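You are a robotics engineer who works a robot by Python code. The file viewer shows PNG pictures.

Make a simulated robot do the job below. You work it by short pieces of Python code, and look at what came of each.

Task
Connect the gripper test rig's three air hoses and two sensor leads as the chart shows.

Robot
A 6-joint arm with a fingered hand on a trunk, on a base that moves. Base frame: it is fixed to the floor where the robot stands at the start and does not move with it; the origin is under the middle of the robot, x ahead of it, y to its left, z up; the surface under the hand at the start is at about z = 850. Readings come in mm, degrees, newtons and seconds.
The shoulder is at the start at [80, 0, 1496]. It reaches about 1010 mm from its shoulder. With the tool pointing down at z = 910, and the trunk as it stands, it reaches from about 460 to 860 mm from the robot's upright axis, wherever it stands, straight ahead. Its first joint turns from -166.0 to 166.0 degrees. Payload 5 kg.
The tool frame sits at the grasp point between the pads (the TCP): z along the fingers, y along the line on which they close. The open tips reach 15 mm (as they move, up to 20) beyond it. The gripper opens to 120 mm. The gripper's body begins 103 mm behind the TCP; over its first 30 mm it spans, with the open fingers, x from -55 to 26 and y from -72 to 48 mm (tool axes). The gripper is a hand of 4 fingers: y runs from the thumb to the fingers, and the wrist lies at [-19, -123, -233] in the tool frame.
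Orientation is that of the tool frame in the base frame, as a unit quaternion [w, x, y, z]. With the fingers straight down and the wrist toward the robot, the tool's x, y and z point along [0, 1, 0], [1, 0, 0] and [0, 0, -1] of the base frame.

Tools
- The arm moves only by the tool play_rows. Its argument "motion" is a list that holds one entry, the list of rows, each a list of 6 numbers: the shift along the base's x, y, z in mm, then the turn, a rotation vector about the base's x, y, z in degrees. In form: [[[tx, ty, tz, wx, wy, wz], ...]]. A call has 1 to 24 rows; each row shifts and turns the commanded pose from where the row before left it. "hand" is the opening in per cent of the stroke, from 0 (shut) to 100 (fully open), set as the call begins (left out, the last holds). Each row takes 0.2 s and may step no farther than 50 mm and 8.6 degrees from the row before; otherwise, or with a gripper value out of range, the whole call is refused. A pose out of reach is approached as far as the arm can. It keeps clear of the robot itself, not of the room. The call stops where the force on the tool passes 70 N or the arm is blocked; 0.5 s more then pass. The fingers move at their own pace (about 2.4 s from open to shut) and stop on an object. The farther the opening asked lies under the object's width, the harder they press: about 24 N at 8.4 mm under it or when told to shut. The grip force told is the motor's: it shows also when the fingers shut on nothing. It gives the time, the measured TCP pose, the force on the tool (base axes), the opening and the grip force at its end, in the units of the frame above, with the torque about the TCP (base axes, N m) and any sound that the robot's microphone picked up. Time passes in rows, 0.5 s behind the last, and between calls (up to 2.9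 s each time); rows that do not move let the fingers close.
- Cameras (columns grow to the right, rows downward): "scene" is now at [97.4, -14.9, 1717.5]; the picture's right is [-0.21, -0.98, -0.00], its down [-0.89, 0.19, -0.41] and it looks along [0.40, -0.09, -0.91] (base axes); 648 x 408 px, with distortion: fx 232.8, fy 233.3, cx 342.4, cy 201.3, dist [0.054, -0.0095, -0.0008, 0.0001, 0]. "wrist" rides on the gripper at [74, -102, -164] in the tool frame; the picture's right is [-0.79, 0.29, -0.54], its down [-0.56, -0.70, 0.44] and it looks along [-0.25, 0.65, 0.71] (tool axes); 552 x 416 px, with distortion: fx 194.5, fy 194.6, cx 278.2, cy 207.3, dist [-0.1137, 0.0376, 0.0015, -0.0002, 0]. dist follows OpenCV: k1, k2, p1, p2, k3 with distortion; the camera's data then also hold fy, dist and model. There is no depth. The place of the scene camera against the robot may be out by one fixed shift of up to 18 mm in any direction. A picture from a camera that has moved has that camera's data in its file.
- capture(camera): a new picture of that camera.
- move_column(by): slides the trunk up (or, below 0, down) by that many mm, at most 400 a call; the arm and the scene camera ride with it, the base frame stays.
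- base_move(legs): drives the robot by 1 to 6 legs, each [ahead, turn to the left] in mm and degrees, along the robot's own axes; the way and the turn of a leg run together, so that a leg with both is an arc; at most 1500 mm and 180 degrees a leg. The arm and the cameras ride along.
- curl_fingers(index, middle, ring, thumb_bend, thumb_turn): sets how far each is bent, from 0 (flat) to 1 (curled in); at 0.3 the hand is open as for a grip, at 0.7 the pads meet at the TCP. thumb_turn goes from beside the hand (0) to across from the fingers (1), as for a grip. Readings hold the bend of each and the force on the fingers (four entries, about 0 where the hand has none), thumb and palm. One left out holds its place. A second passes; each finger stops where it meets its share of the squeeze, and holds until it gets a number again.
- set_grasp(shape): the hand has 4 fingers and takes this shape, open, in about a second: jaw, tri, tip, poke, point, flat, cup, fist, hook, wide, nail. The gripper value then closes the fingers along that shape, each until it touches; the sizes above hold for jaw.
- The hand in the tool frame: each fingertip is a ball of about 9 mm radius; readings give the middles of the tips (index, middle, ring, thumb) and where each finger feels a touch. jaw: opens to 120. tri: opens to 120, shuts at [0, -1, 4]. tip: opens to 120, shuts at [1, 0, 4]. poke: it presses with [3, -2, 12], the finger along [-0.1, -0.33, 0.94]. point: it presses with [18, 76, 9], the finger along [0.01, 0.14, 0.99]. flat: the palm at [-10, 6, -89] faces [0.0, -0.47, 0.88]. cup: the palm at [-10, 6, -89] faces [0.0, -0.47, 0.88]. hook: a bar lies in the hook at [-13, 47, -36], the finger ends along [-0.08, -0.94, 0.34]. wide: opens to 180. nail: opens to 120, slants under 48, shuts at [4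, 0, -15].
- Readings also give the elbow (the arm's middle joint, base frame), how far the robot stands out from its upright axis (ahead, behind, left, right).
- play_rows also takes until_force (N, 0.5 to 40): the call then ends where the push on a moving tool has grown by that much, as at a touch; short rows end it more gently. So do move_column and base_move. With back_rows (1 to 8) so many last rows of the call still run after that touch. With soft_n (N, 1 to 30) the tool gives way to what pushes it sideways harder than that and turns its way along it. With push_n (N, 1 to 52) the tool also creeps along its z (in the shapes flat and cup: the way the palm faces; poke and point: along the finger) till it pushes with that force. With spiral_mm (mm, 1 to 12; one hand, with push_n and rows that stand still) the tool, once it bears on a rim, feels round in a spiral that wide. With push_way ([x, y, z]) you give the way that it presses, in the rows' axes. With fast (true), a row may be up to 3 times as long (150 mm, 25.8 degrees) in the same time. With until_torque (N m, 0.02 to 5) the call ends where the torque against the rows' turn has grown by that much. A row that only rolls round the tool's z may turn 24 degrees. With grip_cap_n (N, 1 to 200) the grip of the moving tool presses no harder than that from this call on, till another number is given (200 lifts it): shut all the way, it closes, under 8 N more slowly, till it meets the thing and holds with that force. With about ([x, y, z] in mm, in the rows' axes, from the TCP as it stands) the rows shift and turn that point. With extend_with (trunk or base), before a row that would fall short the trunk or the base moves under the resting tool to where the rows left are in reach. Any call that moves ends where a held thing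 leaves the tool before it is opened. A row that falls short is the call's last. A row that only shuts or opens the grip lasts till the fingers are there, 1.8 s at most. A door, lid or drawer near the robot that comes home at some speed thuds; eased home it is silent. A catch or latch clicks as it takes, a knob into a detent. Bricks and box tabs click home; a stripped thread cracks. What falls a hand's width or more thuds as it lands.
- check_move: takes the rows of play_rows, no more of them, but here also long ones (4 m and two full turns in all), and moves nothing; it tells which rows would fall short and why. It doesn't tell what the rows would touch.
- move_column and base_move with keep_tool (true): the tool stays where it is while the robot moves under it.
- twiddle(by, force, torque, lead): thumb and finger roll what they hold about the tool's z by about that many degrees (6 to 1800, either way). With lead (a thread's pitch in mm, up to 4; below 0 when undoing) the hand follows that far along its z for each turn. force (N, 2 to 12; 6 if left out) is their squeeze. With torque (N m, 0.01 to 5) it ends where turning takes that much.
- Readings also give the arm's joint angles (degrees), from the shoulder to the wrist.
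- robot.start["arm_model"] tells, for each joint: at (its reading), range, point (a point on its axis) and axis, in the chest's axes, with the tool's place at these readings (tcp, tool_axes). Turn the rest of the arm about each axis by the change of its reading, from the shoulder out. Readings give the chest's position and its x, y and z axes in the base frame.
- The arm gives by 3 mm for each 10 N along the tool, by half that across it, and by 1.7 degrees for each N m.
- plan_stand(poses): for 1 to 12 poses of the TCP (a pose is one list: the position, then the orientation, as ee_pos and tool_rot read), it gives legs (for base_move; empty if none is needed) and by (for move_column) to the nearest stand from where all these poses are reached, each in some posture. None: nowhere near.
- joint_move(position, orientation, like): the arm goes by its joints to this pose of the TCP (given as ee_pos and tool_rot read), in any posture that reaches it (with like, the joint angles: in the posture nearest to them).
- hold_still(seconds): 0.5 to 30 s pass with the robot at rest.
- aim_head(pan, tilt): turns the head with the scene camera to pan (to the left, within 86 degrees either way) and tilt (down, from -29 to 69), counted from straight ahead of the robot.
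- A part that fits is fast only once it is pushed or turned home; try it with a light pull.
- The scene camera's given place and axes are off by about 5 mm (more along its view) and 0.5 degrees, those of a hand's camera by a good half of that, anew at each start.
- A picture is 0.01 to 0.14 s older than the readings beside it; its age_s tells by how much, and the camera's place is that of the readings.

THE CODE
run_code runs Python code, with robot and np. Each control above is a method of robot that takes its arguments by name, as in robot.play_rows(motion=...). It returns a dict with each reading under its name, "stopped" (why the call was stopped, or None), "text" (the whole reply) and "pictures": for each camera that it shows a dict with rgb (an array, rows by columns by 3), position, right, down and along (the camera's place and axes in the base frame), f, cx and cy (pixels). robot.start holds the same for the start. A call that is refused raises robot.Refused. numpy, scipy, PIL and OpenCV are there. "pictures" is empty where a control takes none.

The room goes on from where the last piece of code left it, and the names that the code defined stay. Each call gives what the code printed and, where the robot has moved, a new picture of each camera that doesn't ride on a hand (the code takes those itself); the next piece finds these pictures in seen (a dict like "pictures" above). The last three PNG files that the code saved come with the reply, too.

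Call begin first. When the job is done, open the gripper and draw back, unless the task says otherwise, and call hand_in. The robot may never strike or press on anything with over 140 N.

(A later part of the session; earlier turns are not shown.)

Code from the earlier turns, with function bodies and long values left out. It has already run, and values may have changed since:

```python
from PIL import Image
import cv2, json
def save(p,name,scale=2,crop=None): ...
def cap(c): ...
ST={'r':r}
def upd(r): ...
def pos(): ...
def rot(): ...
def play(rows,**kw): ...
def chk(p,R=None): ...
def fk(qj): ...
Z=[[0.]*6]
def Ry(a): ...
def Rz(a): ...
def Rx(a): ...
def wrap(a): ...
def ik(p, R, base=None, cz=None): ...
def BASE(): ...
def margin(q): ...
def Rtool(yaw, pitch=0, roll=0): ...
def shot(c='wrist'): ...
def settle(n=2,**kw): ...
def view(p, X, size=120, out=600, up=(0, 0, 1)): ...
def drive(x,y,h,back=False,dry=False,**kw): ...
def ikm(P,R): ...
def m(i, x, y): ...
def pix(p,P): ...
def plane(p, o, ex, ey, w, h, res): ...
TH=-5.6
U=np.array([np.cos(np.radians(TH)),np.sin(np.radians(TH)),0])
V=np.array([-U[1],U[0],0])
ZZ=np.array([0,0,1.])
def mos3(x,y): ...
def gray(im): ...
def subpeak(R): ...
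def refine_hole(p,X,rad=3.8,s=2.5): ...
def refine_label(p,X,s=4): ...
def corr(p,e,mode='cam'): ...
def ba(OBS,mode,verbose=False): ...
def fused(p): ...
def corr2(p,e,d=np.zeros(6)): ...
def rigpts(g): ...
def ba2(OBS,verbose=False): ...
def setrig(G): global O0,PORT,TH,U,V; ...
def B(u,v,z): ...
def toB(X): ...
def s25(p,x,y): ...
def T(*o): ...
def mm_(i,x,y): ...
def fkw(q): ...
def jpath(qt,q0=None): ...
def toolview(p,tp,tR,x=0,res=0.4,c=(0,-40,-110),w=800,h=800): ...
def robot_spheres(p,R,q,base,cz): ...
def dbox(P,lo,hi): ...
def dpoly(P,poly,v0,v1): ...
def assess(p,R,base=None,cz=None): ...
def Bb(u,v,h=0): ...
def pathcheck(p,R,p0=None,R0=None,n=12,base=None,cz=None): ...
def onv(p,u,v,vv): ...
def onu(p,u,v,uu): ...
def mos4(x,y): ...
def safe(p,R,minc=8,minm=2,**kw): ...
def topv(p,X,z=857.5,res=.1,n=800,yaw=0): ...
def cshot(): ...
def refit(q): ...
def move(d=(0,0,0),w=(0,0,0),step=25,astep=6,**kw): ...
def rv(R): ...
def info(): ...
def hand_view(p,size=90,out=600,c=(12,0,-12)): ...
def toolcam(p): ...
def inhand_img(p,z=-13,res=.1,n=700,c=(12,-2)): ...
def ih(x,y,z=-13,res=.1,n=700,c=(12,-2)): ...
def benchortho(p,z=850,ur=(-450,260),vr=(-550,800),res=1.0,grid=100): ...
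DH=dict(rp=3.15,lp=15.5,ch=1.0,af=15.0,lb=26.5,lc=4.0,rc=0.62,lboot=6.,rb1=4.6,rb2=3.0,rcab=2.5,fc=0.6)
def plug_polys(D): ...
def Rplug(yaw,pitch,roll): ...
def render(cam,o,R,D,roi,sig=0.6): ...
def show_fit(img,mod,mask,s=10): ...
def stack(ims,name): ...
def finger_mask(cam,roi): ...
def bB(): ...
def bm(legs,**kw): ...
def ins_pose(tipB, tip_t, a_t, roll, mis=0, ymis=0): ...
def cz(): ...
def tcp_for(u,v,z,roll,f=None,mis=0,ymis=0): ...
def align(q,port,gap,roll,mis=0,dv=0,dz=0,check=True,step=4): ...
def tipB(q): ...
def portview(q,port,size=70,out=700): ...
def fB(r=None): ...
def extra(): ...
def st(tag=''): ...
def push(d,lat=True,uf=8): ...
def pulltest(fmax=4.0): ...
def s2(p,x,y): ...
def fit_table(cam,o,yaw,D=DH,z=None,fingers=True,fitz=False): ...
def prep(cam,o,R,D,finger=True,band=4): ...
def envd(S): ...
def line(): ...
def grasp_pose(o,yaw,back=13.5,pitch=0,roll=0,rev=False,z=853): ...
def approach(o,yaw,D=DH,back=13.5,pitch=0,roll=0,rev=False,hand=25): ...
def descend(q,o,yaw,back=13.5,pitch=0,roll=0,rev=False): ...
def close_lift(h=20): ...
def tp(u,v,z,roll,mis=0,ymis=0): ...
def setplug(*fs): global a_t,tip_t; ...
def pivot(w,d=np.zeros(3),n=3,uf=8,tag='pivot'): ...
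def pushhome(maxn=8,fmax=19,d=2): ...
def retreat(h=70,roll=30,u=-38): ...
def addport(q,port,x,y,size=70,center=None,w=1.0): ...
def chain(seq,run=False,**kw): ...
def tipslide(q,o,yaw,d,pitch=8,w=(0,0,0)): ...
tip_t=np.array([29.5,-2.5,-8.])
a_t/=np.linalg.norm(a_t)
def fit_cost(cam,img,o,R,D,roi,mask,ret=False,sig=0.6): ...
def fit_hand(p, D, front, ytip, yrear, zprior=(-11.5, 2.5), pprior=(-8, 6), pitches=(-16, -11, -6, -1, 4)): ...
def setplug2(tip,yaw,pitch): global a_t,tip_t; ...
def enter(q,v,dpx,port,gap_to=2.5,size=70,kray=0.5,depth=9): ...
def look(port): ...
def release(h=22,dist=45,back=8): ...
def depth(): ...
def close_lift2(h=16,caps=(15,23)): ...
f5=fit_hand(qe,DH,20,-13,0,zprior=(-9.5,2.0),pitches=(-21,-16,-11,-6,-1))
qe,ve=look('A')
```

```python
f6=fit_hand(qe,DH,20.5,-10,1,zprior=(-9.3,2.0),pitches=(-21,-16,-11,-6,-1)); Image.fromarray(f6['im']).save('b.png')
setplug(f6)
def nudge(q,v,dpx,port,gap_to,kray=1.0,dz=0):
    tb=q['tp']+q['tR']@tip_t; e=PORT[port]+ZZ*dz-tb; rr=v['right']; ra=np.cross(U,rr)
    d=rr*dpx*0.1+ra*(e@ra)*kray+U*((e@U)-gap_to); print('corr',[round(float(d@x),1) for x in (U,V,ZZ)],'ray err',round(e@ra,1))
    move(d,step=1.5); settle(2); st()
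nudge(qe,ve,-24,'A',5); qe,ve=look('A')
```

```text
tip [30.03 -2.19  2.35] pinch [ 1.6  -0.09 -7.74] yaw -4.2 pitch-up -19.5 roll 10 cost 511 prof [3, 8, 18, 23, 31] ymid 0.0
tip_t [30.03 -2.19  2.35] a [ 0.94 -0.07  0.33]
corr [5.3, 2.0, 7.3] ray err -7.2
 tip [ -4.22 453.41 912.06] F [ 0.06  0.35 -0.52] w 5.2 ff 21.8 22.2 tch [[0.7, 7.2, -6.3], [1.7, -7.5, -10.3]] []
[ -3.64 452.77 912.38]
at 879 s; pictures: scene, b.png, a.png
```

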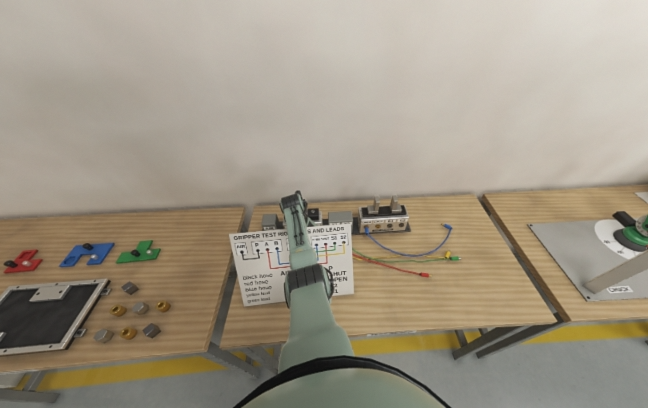

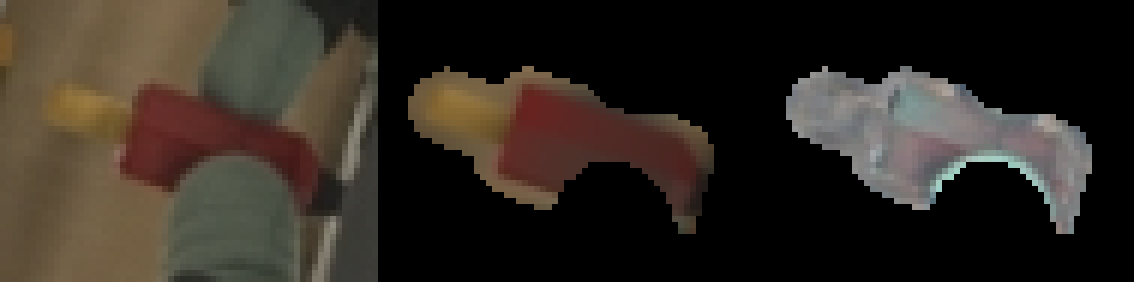

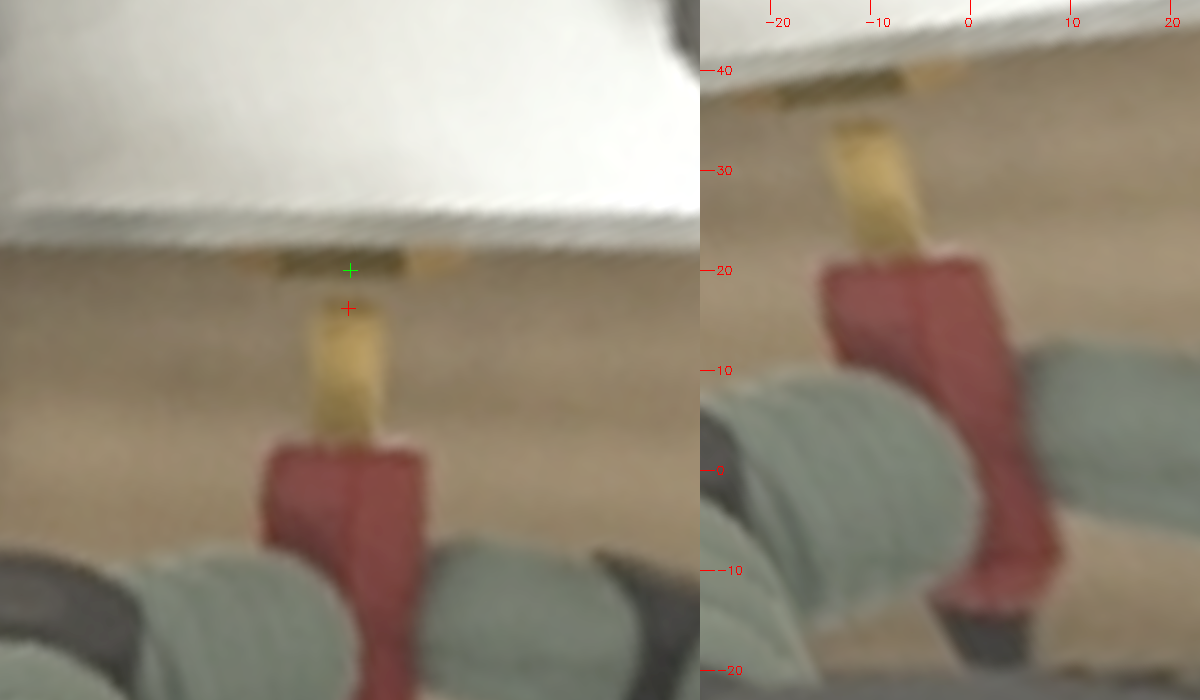

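```python
move(U*7,step=0.6,until_force=1.8); st(); settle(2); st('rest'); line(); qe,ve=look('A')
```

```text
tip [ -1.17 451.45 912.96] F [-1.16 -0.44  0.8 ] w 5.2 ff 21.8 22.2 tch [[0.8, 6.8, -7.1], [0.4, -7.9, -9.9]] ["stopped in row 9: the force on the tool changed by as much as was asked; the commanded pose now lies on the row's line, as far along as the tool got"]
rest tip [ -0.7  453.26 911.95] F [-0.48 -0.2  -0.18] w 5.2 ff 22.0 21.9 tch [[1.4, 7.1, -6.6], [1.9, -7.2, -11.0]] []
   z 911.2 F [-0.48 -0.2  -0.18] w 5.2 gf 20.0 ff 22.0 21.9 tips [5.1, 13.6, -12.5] [1.5, -14.3, -17.0] tch [[1.4, 7.1, -6.6], [1.9, -7.2, -11.0]] []
[ -0.55 452.22 911.95]
at 882 s; pictures: scene, a.png
```

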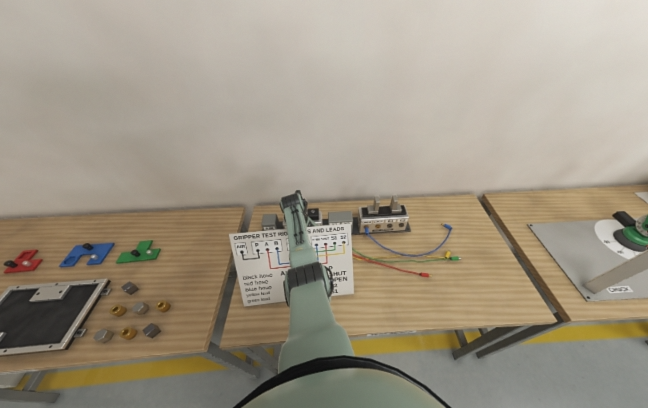

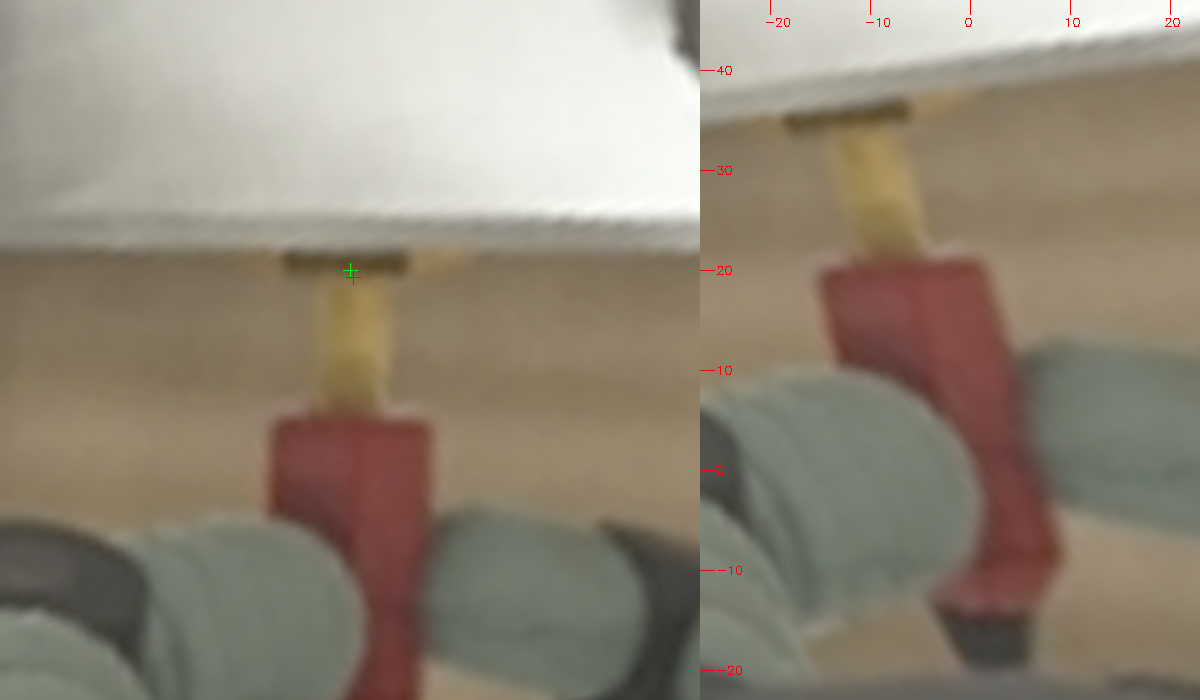

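```python
def vis(q):
    pass
ims=[]
for i in range(3):
    move(-ZZ*1.3+U*0.7,step=0.5); settle(2); st('down %d'%i)
    q=cshot(); ims.append(portview(q,'A',50,400)[0])
    if fB()[0]<-4: break
Image.fromarray(np.hstack(ims)).save('a.png'); line()
```

```text
down 0 tip [ -2.66 452.99 910.16] F [-0.21 -0.36 -0.16] w 5.2 ff 21.8 22.3 tch [[0.4, 7.1, -7.5], [0.1, -7.9, -10.4]] []
down 1 tip [ -0.68 453.33 910.  ] F [ 0.12 -0.43 -0.02] w 5.2 ff 21.8 22.2 tch [[0.7, 6.8, -7.0], [2.2, -7.8, -9.9]] []
down 2 tip [ -0.07 453.19 909.16] F [ 0.14 -0.54  0.1 ] w 5.2 ff 21.9 22.2 tch [[1.0, 7.8, -7.0], [2.1, -8.4, -9.6]] []
   z 908.4 F [ 0.14 -0.54  0.1 ] w 5.2 gf 19.9 ff 21.9 22.2 tips [5.1, 13.6, -12.5] [1.5, -14.3, -17.0] tch [[1.0, 7.8, -7.0], [2.1, -8.4, -9.6]] []
at 886 s; pictures: scene, a.png
```

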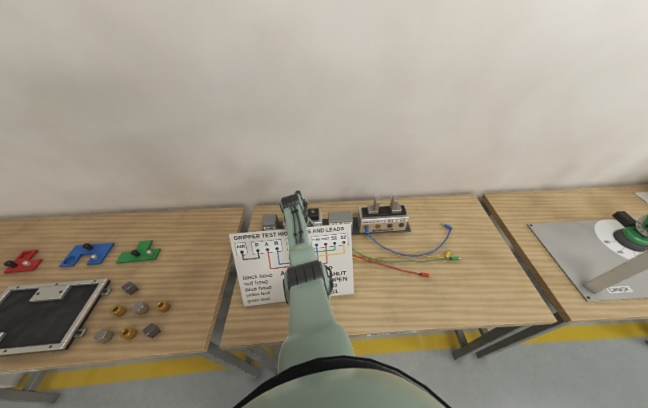

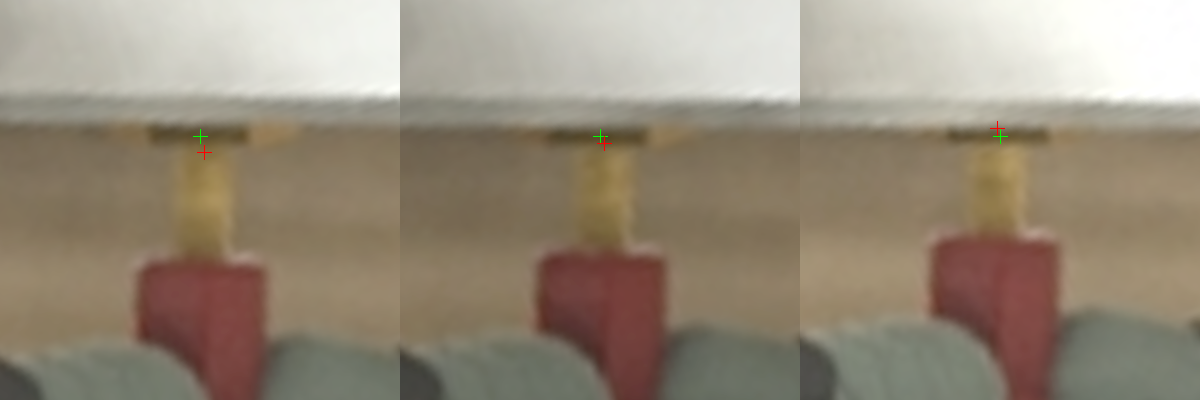

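```python
ims=[]
for i in range(3):
    move(-ZZ*0.9+U*1.6,step=0.6,until_force=3); settle(2); st('in %d'%i)
    q=cshot(); ims.append(portview(q,'A',50,400)[0])
    if fB()[0]<-3: break
Image.fromarray(np.hstack(ims+[cv2.resize(inhand_img(q),(286,400))])).save('a.png'); line()
```

```text
in 0 tip [  1.81 454.31 908.56] F [ 0.06 -0.59  0.31] w 5.2 ff 22.1 23.1 tch [[1.1, 6.4, -6.7], [0.8, -7.2, -11.3]] []
in 1 tip [  1.82 453.25 907.45] F [-3.01 -0.4   0.3 ] w 5.3 ff 22.3 23.1 tch [[1.2, 7.4, -7.4], [1.1, -8.6, -11.4]] []
   z 906.7 F [-3.01 -0.4   0.3 ] w 5.3 gf 20.0 ff 22.3 23.1 tips [5.1, 13.6, -12.5] [1.5, -14.0, -18.1] tch [[1.2, 7.4, -7.4], [1.1, -8.6, -11.4]] []
at 889 s; pictures: scene, a.png
```

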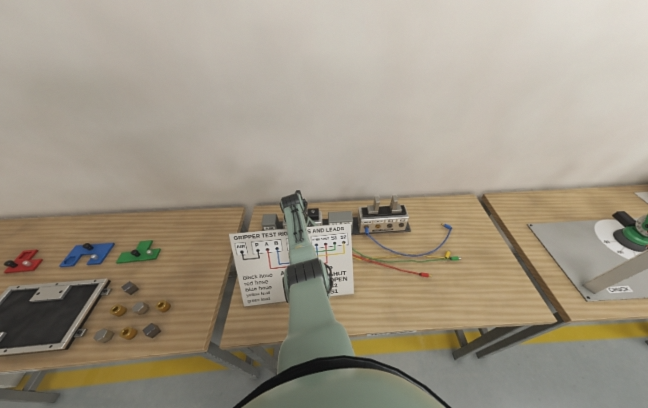

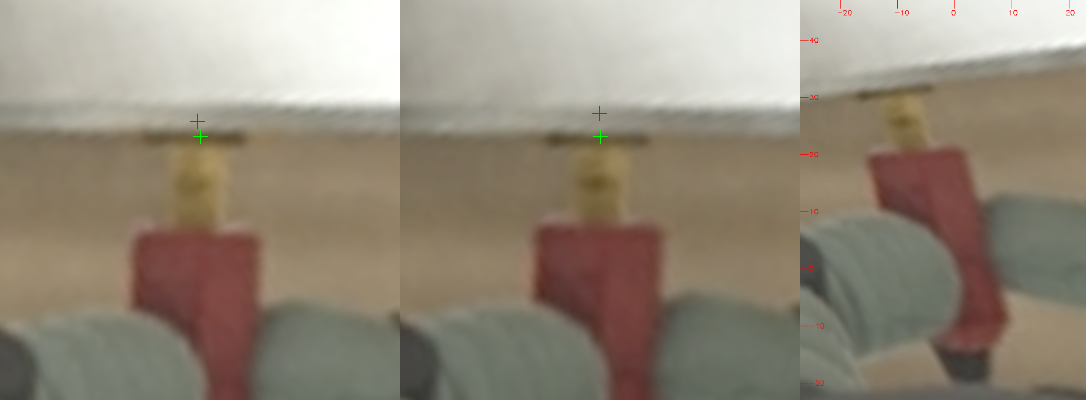

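```python
ims=[]
for i in range(3):
    pivot(-1.0*V,d=-ZZ*0.7+U*1.0,uf=5)
    q=cshot(); ims.append(portview(q,'A',50,400)[0])
    if fB()[0]<-7: break
Image.fromarray(np.hstack(ims+[cv2.resize(inhand_img(q),(286,400))])).save('a.png'); line(); print(toB(pos()+rot()@np.array([2,0,-7.7])))
```

```text
pivot chart 16 tip [  4.11 453.35 906.47] F [-4.33 -0.58  1.46] w 5.3 ff 22.6 23.6 tch [[0.9, 6.8, -7.1], [2.2, -7.7, -10.1]] []
pivot chart 14 tip [  3.56 454.27 906.73] F [-5.23 -0.72  1.66] w 5.7 ff 22.6 23.4 tch [[0.6, 6.8, -7.3], [1.0, -7.5, -9.7]] []
pivot chart 11 tip [  6.1  454.39 906.46] F [-3.04  0.7   2.4 ] w 5.6 ff 22.6 24.5 tch [[0.8, 6.4, -6.5], [2.2, -7.7, -10.2]] []
   z 904.0 F [-3.04  0.7   2.4 ] w 5.6 gf 20.1 ff 22.6 24.5 tips [5.1, 13.6, -12.5] [0.7, -13.8, -18.1] tch [[0.8, 6.4, -6.5], [2.2, -7.7, -10.2]] []
[-23.42 455.32 910.8 ]
at 894 s; pictures: scene, a.png
```

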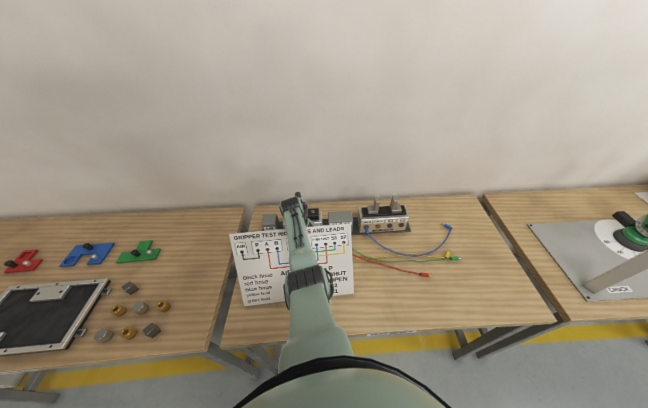

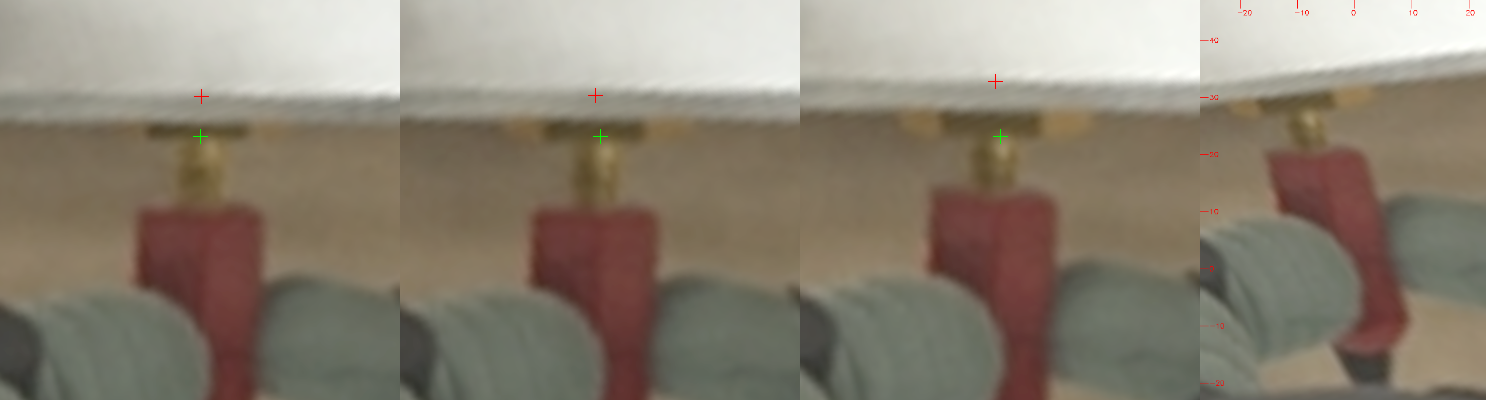

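```python
play(Z*2,hand=0,grip_cap_n=23)
ok=pushhome(6,17,2); print(ok,ST['r']['joint angles']); qe,ve=look('A')
```

```text
push 2.0 tip [  7.04 453.46 905.22] F [-4.9  -0.23  1.73] w 5.3 ff 24.0 23.1 tch [[2.5, 7.2, -7.0], [3.7, -8.1, -9.5]] []
push 2.0 tip [  7.21 453.75 907.39] F [-6.43 -1.35 -0.4 ] w 4.6 ff 23.5 21.9 tch [[2.1, 6.9, -7.6], [3.5, -8.3, -10.2]] []
push 2.0 tip [  8.24 453.4  906.63] F [-7.87 -1.19 -0.13] w 4.7 ff 22.9 22.2 tch [[2.9, 7.3, -7.3], [1.2, -8.2, -10.0]] []
push 2.0 tip [  8.98 453.25 905.7 ] F [-9.18  0.81  1.93] w 4.9 ff 23.5 24.5 tch [[2.4, 6.9, -7.3], [2.2, -8.2, -9.2]] []
push 2.0 tip [  9.51 453.13 905.94] F [-11.51   1.14   1.52] w 4.9 ff 23.3 24.9 tch [[2.6, 7.1, -7.6], [3.2, -7.2, -10.6]] []
push 2.0 tip [ 12.94 453.01 906.2 ] F [-9.69 -0.28  0.67] w 4.3 ff 24.7 25.1 tch [[1.8, 7.2, -8.4], [2.3, -6.6, -10.1]] ['heard: snap']
True [-6.6, 39.6, 0.0, 41.5, -8.7, -78.9, 119.5]
[ 13.3  452.19 906.51]
at 904 s; pictures: scene, a.png
```

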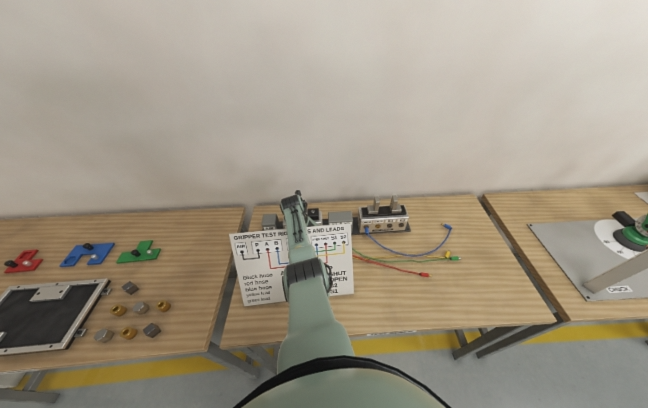

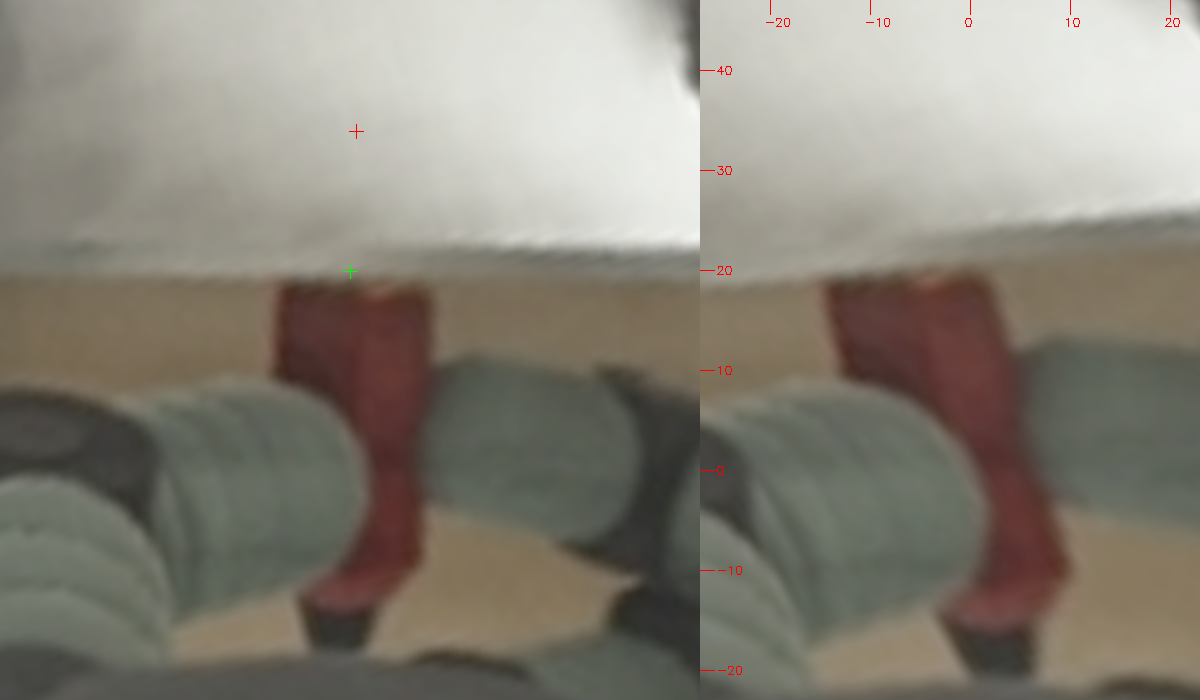

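```python
pulltest(3.8); push(1.5); play(Z*2,hand=20); settle(3); st('open')
P=toB(pos()); Pn=B(P[0]-2,P[1]-4,P[2]+30); print(pathcheck(Pn,rot(),n=3)); print(pathcheck(B(-32,P[1],P[2]+80),Rtool(TH,2,30),Pn,rot()))
```

```text
push -2.0 tip [ 12.28 453.55 906.64] F [-6.6  -0.97 -1.17] w 3.8 ff 24.4 24.5 tch [[2.7, 7.1, -7.9], [2.8, -7.0, -9.2]] []
push -2.0 tip [ 11.86 453.63 906.66] F [-3.31  0.35  0.74] w 3.8 ff 23.8 26.2 tch [[4.1, 6.3, -8.0], [2.9, -7.9, -8.5]] []
push -1.2 tip [ 12.39 452.59 906.66] F [-2.25 -0.05 -0.99] w 3.8 ff 24.1 25.4 tch [[3.3, 6.9, -8.3], [3.3, -7.7, -9.6]] []
push -1.2 tip [ 12.39 452.59 906.76] F [-1.3  -0.3  -2.46] w 3.7 ff 24.5 24.6 tch [[4.4, 7.5, -7.8], [3.8, -8.3, -8.6]] []
push -1.2 tip [ 11.92 452.7  906.71] F [ 2.7   0.96 -1.29] w 3.7 ff 24.0 26.2 tch [[4.5, 6.7, -8.6], [4.5, -8.2, -8.7]] []
push -1.2 tip [ 11.36 454.84 907.86] F [ 4.96  0.74 -2.09] w 3.7 ff 26.0 26.4 tch [[1.5, 7.1, -7.2], [2.9, -8.4, -9.2]] []
push 1.5 tip [ 11.24 455.04 907.71] F [ 1.97 -0.17  0.07] w 3.7 ff 25.5 25.8 tch [[1.3, 6.8, -8.2], [2.9, -8.1, -9.0]] []
open tip [  9.59 452.36 905.46] F [-0.   -0.34 -0.03] w 25.7 ff 0.0 0.1 tch [] []
(28, 3, [-6, 36, 0, 53, -9, -86, 118], {'chart': (14.0, 26), 'gusset': (52.0, 15), 'rig': (12.0, 1), 'table': (48.0, 7)})
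(19, 1, [-5, 37, 0, 59, -7, -96, 100], {'chart': (21.0, 17), 'gusset': (53.0, 15), 'rig': (19.0, 1)})
at 917 s; pictures: scene
```

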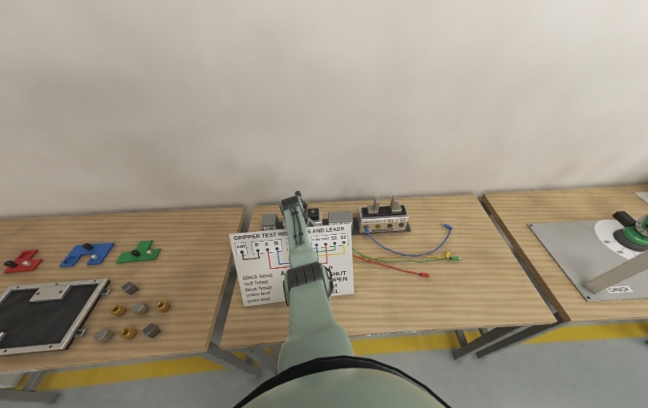

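```python
P=toB(pos()); Pn=B(P[0]-2,P[1]-13,P[2]+27); print(pathcheck(Pn,rot(),n=3))
move(Pn-pos(),step=5,until_force=4); st('up')
assert not ST['r']['stopped']
print(safe(B(-33,440,985),Rtool(TH,2,30),step=6,astep=2,until_force=4)); settle(); q=cshot(); save(q,'a.png',2)
print(safe(B(-24,440,1030),Rtool(TH,4,30),step=8,astep=2,until_force=4))
print(safe(B(-26,185,1035),Rtool(TH,5,28),step=15,astep=2,until_force=4))
print(safe(B(-90,60,1100),Rtool(TH+25,8,10),step=20,astep=4,until_force=4))
```

```text
(29, 3, [-5, 36, 0, 53, -8, -86, 117], {'chart': (14.0, 26), 'gusset': (46.0, 15), 'rig': (12.0, 1), 'table': (48.0, 7)})
up tip [  7.3  440.23 933.61] F [ 0.44  0.55 -0.1 ] w 25.7 ff 0.0 0.1 tch [] []
(18, 1, [-4, 37, 0, 61, -7, -97, 99], {'chart': (20.0, 17), 'gusset': (47.0, 15), 'rig': (18.0, 1)})
(13, 0, [-4, 37, 0, 67, -8, -102, 98], {'chart': (25.0, 17), 'rig': (33.0, 8)})
(13, 1, [19, 38, 0, 67, -8, -98, 75], {'chart': (27.0, 16), 'rig': (37.0, 8)})
(16, 3, [29, 29, 0, 92, -12, -95, 39], {'rig': (39.0, 8)})
at 942 s; pictures: scene, a.png
```

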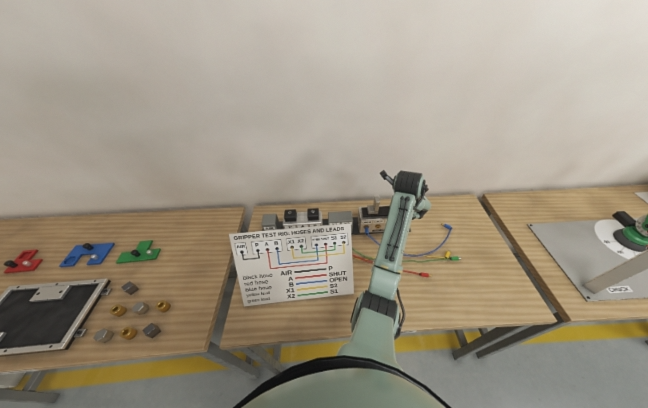

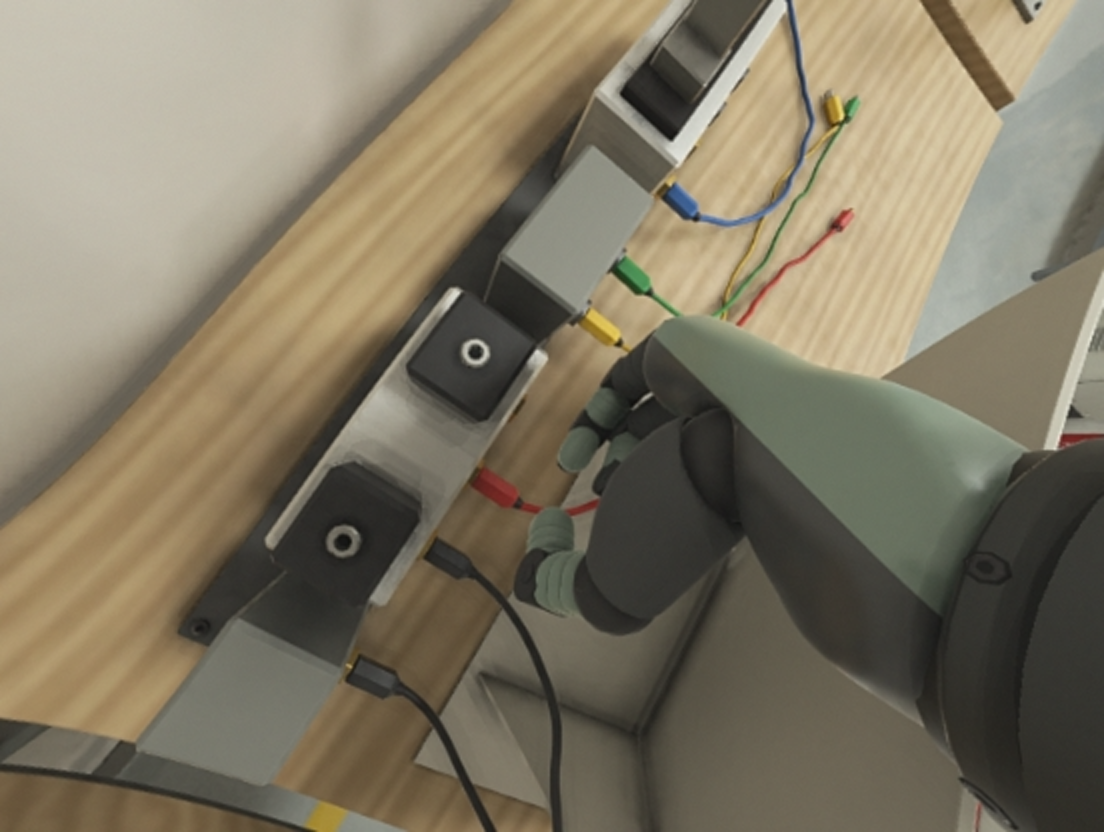

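```python
setplug2([32.5,-3.5,-8],-4,-7)
o=B(22,-232,857.5); yaw=TH+50
Pg,Rg=grasp_pose(o,yaw,16,5)
for bu in (-760,-720,-680,-640,-600):
    for bv in (50,100,150,200,250,300):
        g=None
        for c in (1550,1450,1350,1250,1150):
            a=assess(Pg,Rg,Bb(bu,bv,-35),c)
            if a is not None and a[0][3]>=32 and a[1]>4: g=(c,round(a[1]),int(a[0][3]),a[2]['rig'][0],a[2]['chart'][0]); break
        best=None
        for c in (1400,1450,1480,1510,1540,1555):
            r=pathcheck(*tp(17,398,911,28,0),*tp(-10,398,911,28,3),n=1,base=Bb(bu,bv,15),cz=c)
            if r[0]!='unreachable' and r[2][3]>=33:
                s=r[3].get('chart',(60,0))[0]
                if best is None or s>best[0]: best=(s,c,r[0],r[2][3],r[3].get('gusset'))
        print(bu,bv,g,best)
```

```text
-760 50 (1450, 43, 44, 102.0, 370.0) None
-760 100 (1450, 33, 35, 102.0, 356.0) (-0.0, 1400, 15, 39, (19.0, 12))
-760 150 (1350, 48, 49, 102.0, 316.0) (5.0, 1450, 20, 39, (19.0, 12))
-760 200 (1350, 34, 36, 102.0, 307.0) (7.0, 1480, 22, 40, (19.0, 12))
-760 250 (1250, 37, 39, 102.0, 278.0) (11.0, 1510, 26, 38, (19.0, 12))
-760 300 None (9.0, 1510, 25, 43, (19.0, 12))
-720 50 (1450, 57, 59, 102.0, 356.0) (6.0, 1450, 20, 35, (19.0, 12))
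-720 100 (1450, 51, 52, 102.0, 338.0) (7.0, 1480, 21, 41, (19.0, 12))
-720 150 (1450, 41, 42, 102.0, 324.0) (15.0, 1540, 30, 33, (19.0, 12))
-720 200 (1350, 52, 53, 102.0, 287.0) (15.0, 1555, 30, 38, (19.0, 12))
-720 250 (1350, 38, 39, 102.0, 279.0) (13.0, 1555, 28, 44, (19.0, 12))
-720 300 (1250, 38, 40, 102.0, 247.0) (11.0, 1555, 28, 48, (19.0, 12))
-680 50 (1550, 44, 46, 102.0, 367.0) (11.0, 1510, 24, 38, (19.0, 12))
-680 100 (1550, 35, 37, 102.0, 352.0) (15.0, 1555, 29, 37, (19.0, 12))
-680 150 (1450, 55, 56, 102.0, 307.0) (12.0, 1555, 26, 47, (19.0, 12))
-680 200 (1450, 44, 46, 102.0, 294.0) (9.0, 1555, 24, 54, (19.0, 12))
-680 250 (1350, 53, 54, 102.0, 256.0) (7.0, 1555, 23, 59, (19.0, 12))
-680 300 (1350, 38, 39, 102.0, 252.0) (6.0, 1555, 23, 62, (19.0, 12))
-640 50 (1550, 57, 58, 102.0, 355.0) (14.0, 1555, 26, 42, (19.0, 12))
-640 100 (1550, 50, 51, 102.0, 335.0) (10.0, 1555, 23, 53, (19.0, 12))
-640 150 (1550, 40, 41, 102.0, 320.0) (6.0, 1555, 21, 60, (19.0, 12))
-640 200 (1450, 57, 58, 102.0, 276.0) (4.0, 1555, 20, 66, (19.0, 12))
-640 250 (1450, 45, 46, 102.0, 266.0) (3.0, 1555, 19, 70, (19.0, 12))
-640 300 (1350, 52, 53, 102.0, 225.0) (2.0, 1555, 19, 72, (19.0, 12))
-600 50 (1550, 66, 68, 102.0, 342.0) (9.0, 1555, 21, 55, (19.0, 12))
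-600 100 (1550, 60, 62, 102.0, 320.0) (5.0, 1555, 19, 64, (19.0, 12))
-600 150 (1550, 52, 54, 102.0, 302.0) (2.0, 1555, 17, 70, (19.0, 12))
-600 200 (1550, 41, 43, 102.0, 290.0) (-0.0, 1555, 17, 75, (19.0, 12))
-600 250 (1450, 56, 58, 102.0, 245.0) (-1.0, 1555, 16, 79, (19.0, 12))
-600 300 (1450, 42, 44, 102.0, 239.0) (-1.0, 1555, 17, 81, (19.0, 12))
at 942 s; pictures: none, as the robot has not moved
```

```python
print(safe(B(-150,0,1100),Rtool(TH+45,8,0),step=20,astep=4))
b=bB(); d=np.array([-715,200])-b[:2]; a=np.degrees(np.arctan2(d[1],d[0])); print(d,a)
bm([[0,a-b[2]],[np.linalg.norm(d),0],[0,-a]])
upd(robot.aim_head(pan=-20,tilt=48))
p=cap('scene'); Image.fromarray(benchortho(p,855,res=1.0)).save('b.png')
for c in (1450,1420,1390,1360): print(c,pathcheck(Pg,Rg,Pg+[0,0,60],Rg,n=2,cz=c))
for c in (1520,1540,1555): print(c,pathcheck(*tp(17,398,911,28,0),*tp(-10,398,911,28,3),n=1,cz=c))
```

```text
(19, 2, [41, 20, 0, 103, 0, -85, 13], {})
[  34.16 -119.81] -74.08383587835839
base [-717.67  198.44   -4.24] tcp [-178.41 -218.   1096.8 ] w 25.6 stop None [40.5, 20.6, 0.0, 102.0, 0.5, -85.0, 12.5]
1450 ('unreachable', 1.0)
1420 (30, 9, [32, 48, 0, 32, 3, -43, 4], {'table': (10.0, 6)})
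1390 (39, 6, [32, 46, 0, 42, 2, -51, 4], {'table': (10.0, 6)})
1360 (46, 5, [32, 45, 0, 48, 2, -56, 5], {'table': (10.0, 6)})
1520 (23, 6, [-24, 39, 0, 46, -10, -85, 118], {'chart': (8.0, 26), 'gusset': (19.0, 12), 'rig': (8.0, 2), 'table': (46.0, 7)})
1540 (27, 7, [-24, 40, 0, 40, -10, -81, 119], {'chart': (13.0, 26), 'gusset': (19.0, 12), 'rig': (8.0, 2), 'table': (46.0, 7)})
1555 (31, 8, [-24, 42, 0, 35, -10, -77, 119], {'chart': (15.0, 21), 'gusset': (19.0, 12), 'rig': (8.0, 2), 'table': (46.0, 7)})
at 954 s; pictures: scene, b.png
```

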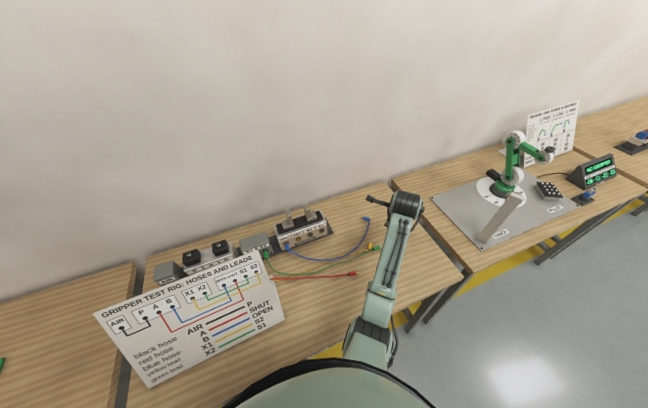

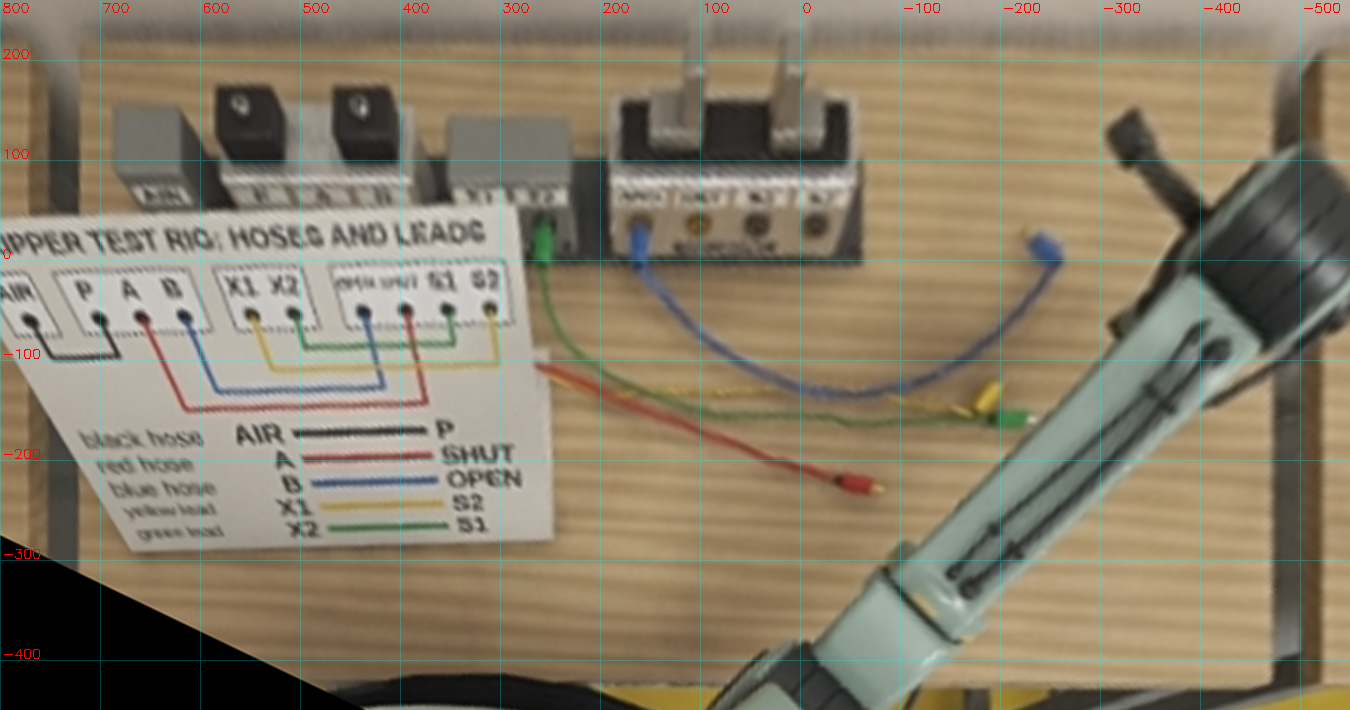

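```python
print(safe(B(-90,-250,1090),Rtool(TH+50,8,0),step=20))
upd(robot.move_column(by=-150)); print(cz(),toB(pos()))
o=B(22,-233,857.5); yaw=TH+53
Pg,Rg=grasp_pose(o,yaw,16,5)
print(safe(Pg+[0,0,45]-Rg[:,0]*15,Rg,step=15)); settle(); q=cshot(); save(q,'a.png',2)
im,fm=topv(q,o,yaw=yaw); Image.fromarray(im).save('b.png')
```

```text
(29, 2, [39, 33, 0, 80, 9, -76, 0], {})
1394.0 [ -89.25 -247.76  941.1 ]
(38, 3, [34, 46, 0, 48, 6, -57, -1], {'table': (54.0, 6)})
at 960 s; pictures: scene, a.png, b.png
```

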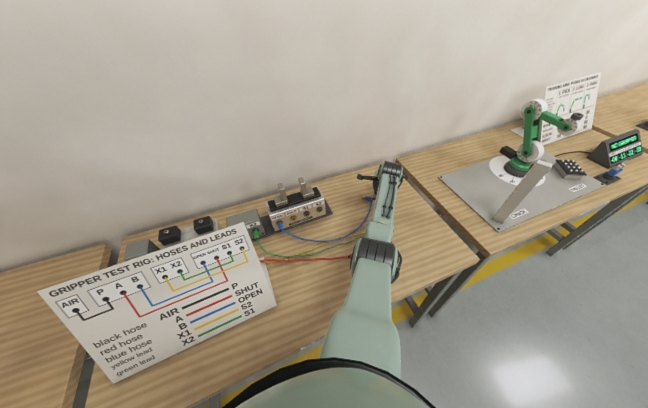

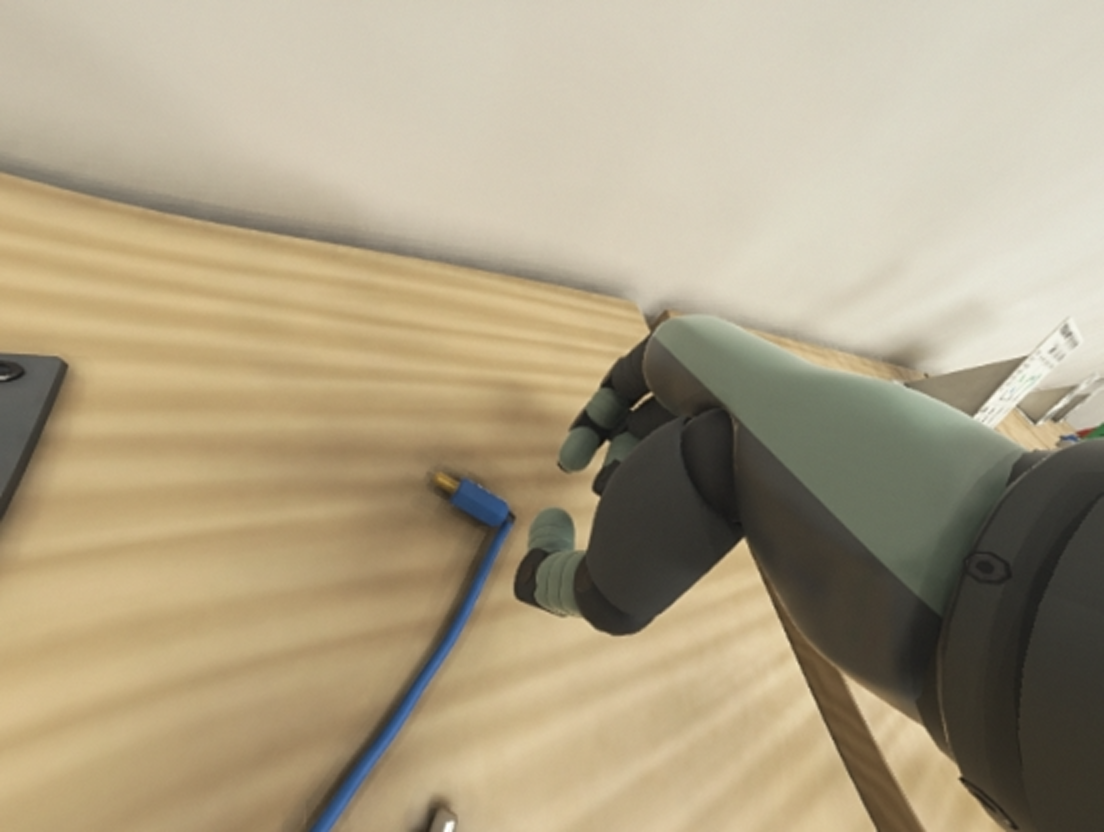

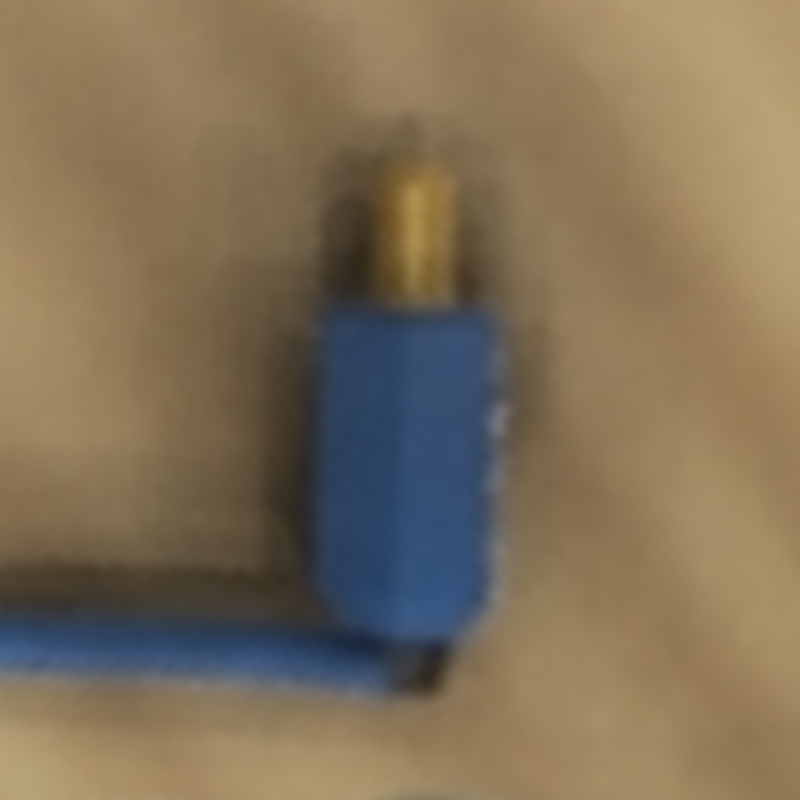

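```python
f=fit_table(q,fm(415,305),yaw-1,DH); print(toB(f['o']),f['yaw']-TH,f['cost'])
q,f2_=approach(f['o'],f['yaw'],DH,16,5,hand=24); o,yaw=f2_['o'],f2_['yaw']
assert np.linalg.norm(o-f['o'])<2.5
q0=descend(q,o,yaw,16,5)
qa,qb=close_lift2(16,caps=(15,15))
Image.fromarray(np.hstack([inhand_img(q0),inhand_img(qb)])).save('a.png'); stack([f['im'],f2_['im']],'b.png')
```

```text
[  28.5  -226.44  857.5 ] 51.160138828448204 300.6739041338073
final (34, 3, [32, 48, 0, 37, 3, -47, 3], {'table': (3.0, 6)})
(42, 0, [33, 46, 0, 44, 4, -53, 2], {'table': (31.0, 6)})
refit [-0.71 -0.26  0.  ] 0.07687881981265576 317.98919947399537
   z 853.3 F [ 0.57 -0.54  0.  ] w 28.3 gf 0.1 ff 0.1 0.0 tips [4.0, 23.6, -15.6] [3.1, -25.4, -16.3] tch [] []
   z 845.3 F [0.19 0.12 0.  ] w 29.0 gf 0.1 ff 0.8 0.1 tips [4.0, 23.6, -15.6] [3.0, -25.1, -16.9] tch [[8.0, 19.2, -5.2]] ['stopped in row 14: the force on the tool']
   z 842.7 F [-0.22  0.32  2.8 ] w 13.8 gf 7.2 ff 5.4 7.5 tips [5.4, 14.4, -15.7] [2.8, -18.0, -16.3] tch [[4.8, 8.2, -14.9], [2.4, -10.2, -12.7]] []
   z 843.0 F [-0.24  0.64  2.82] w 11.8 gf 14.7 ff 12.7 13.2 tips [5.6, 14.3, -14.8] [3.6, -17.1, -16.4] tch [[5.4, 8.4, -14.4], [3.1, -10.5, -13.5]] []
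   z 856.3 F [-0.04 -0.51 -0.2 ] w 10.3 gf 15.2 ff 10.9 10.8 tips [4.6, 13.1, -14.6] [1.5, -15.7, -17.6] tch [[5.0, 6.7, -13.8], [3.2, -9.7, -13.6]] []
   z 856.2 F [-0.08  0.1   0.1 ] w 10.4 gf 15.2 ff 11.4 10.8 tips [4.6, 13.1, -14.6] [3.6, -16.4, -17.8] tch [[4.9, 7.3, -13.9], [4.2, -8.1, -15.8]] []
at 973 s; pictures: scene, a.png, b.png
```

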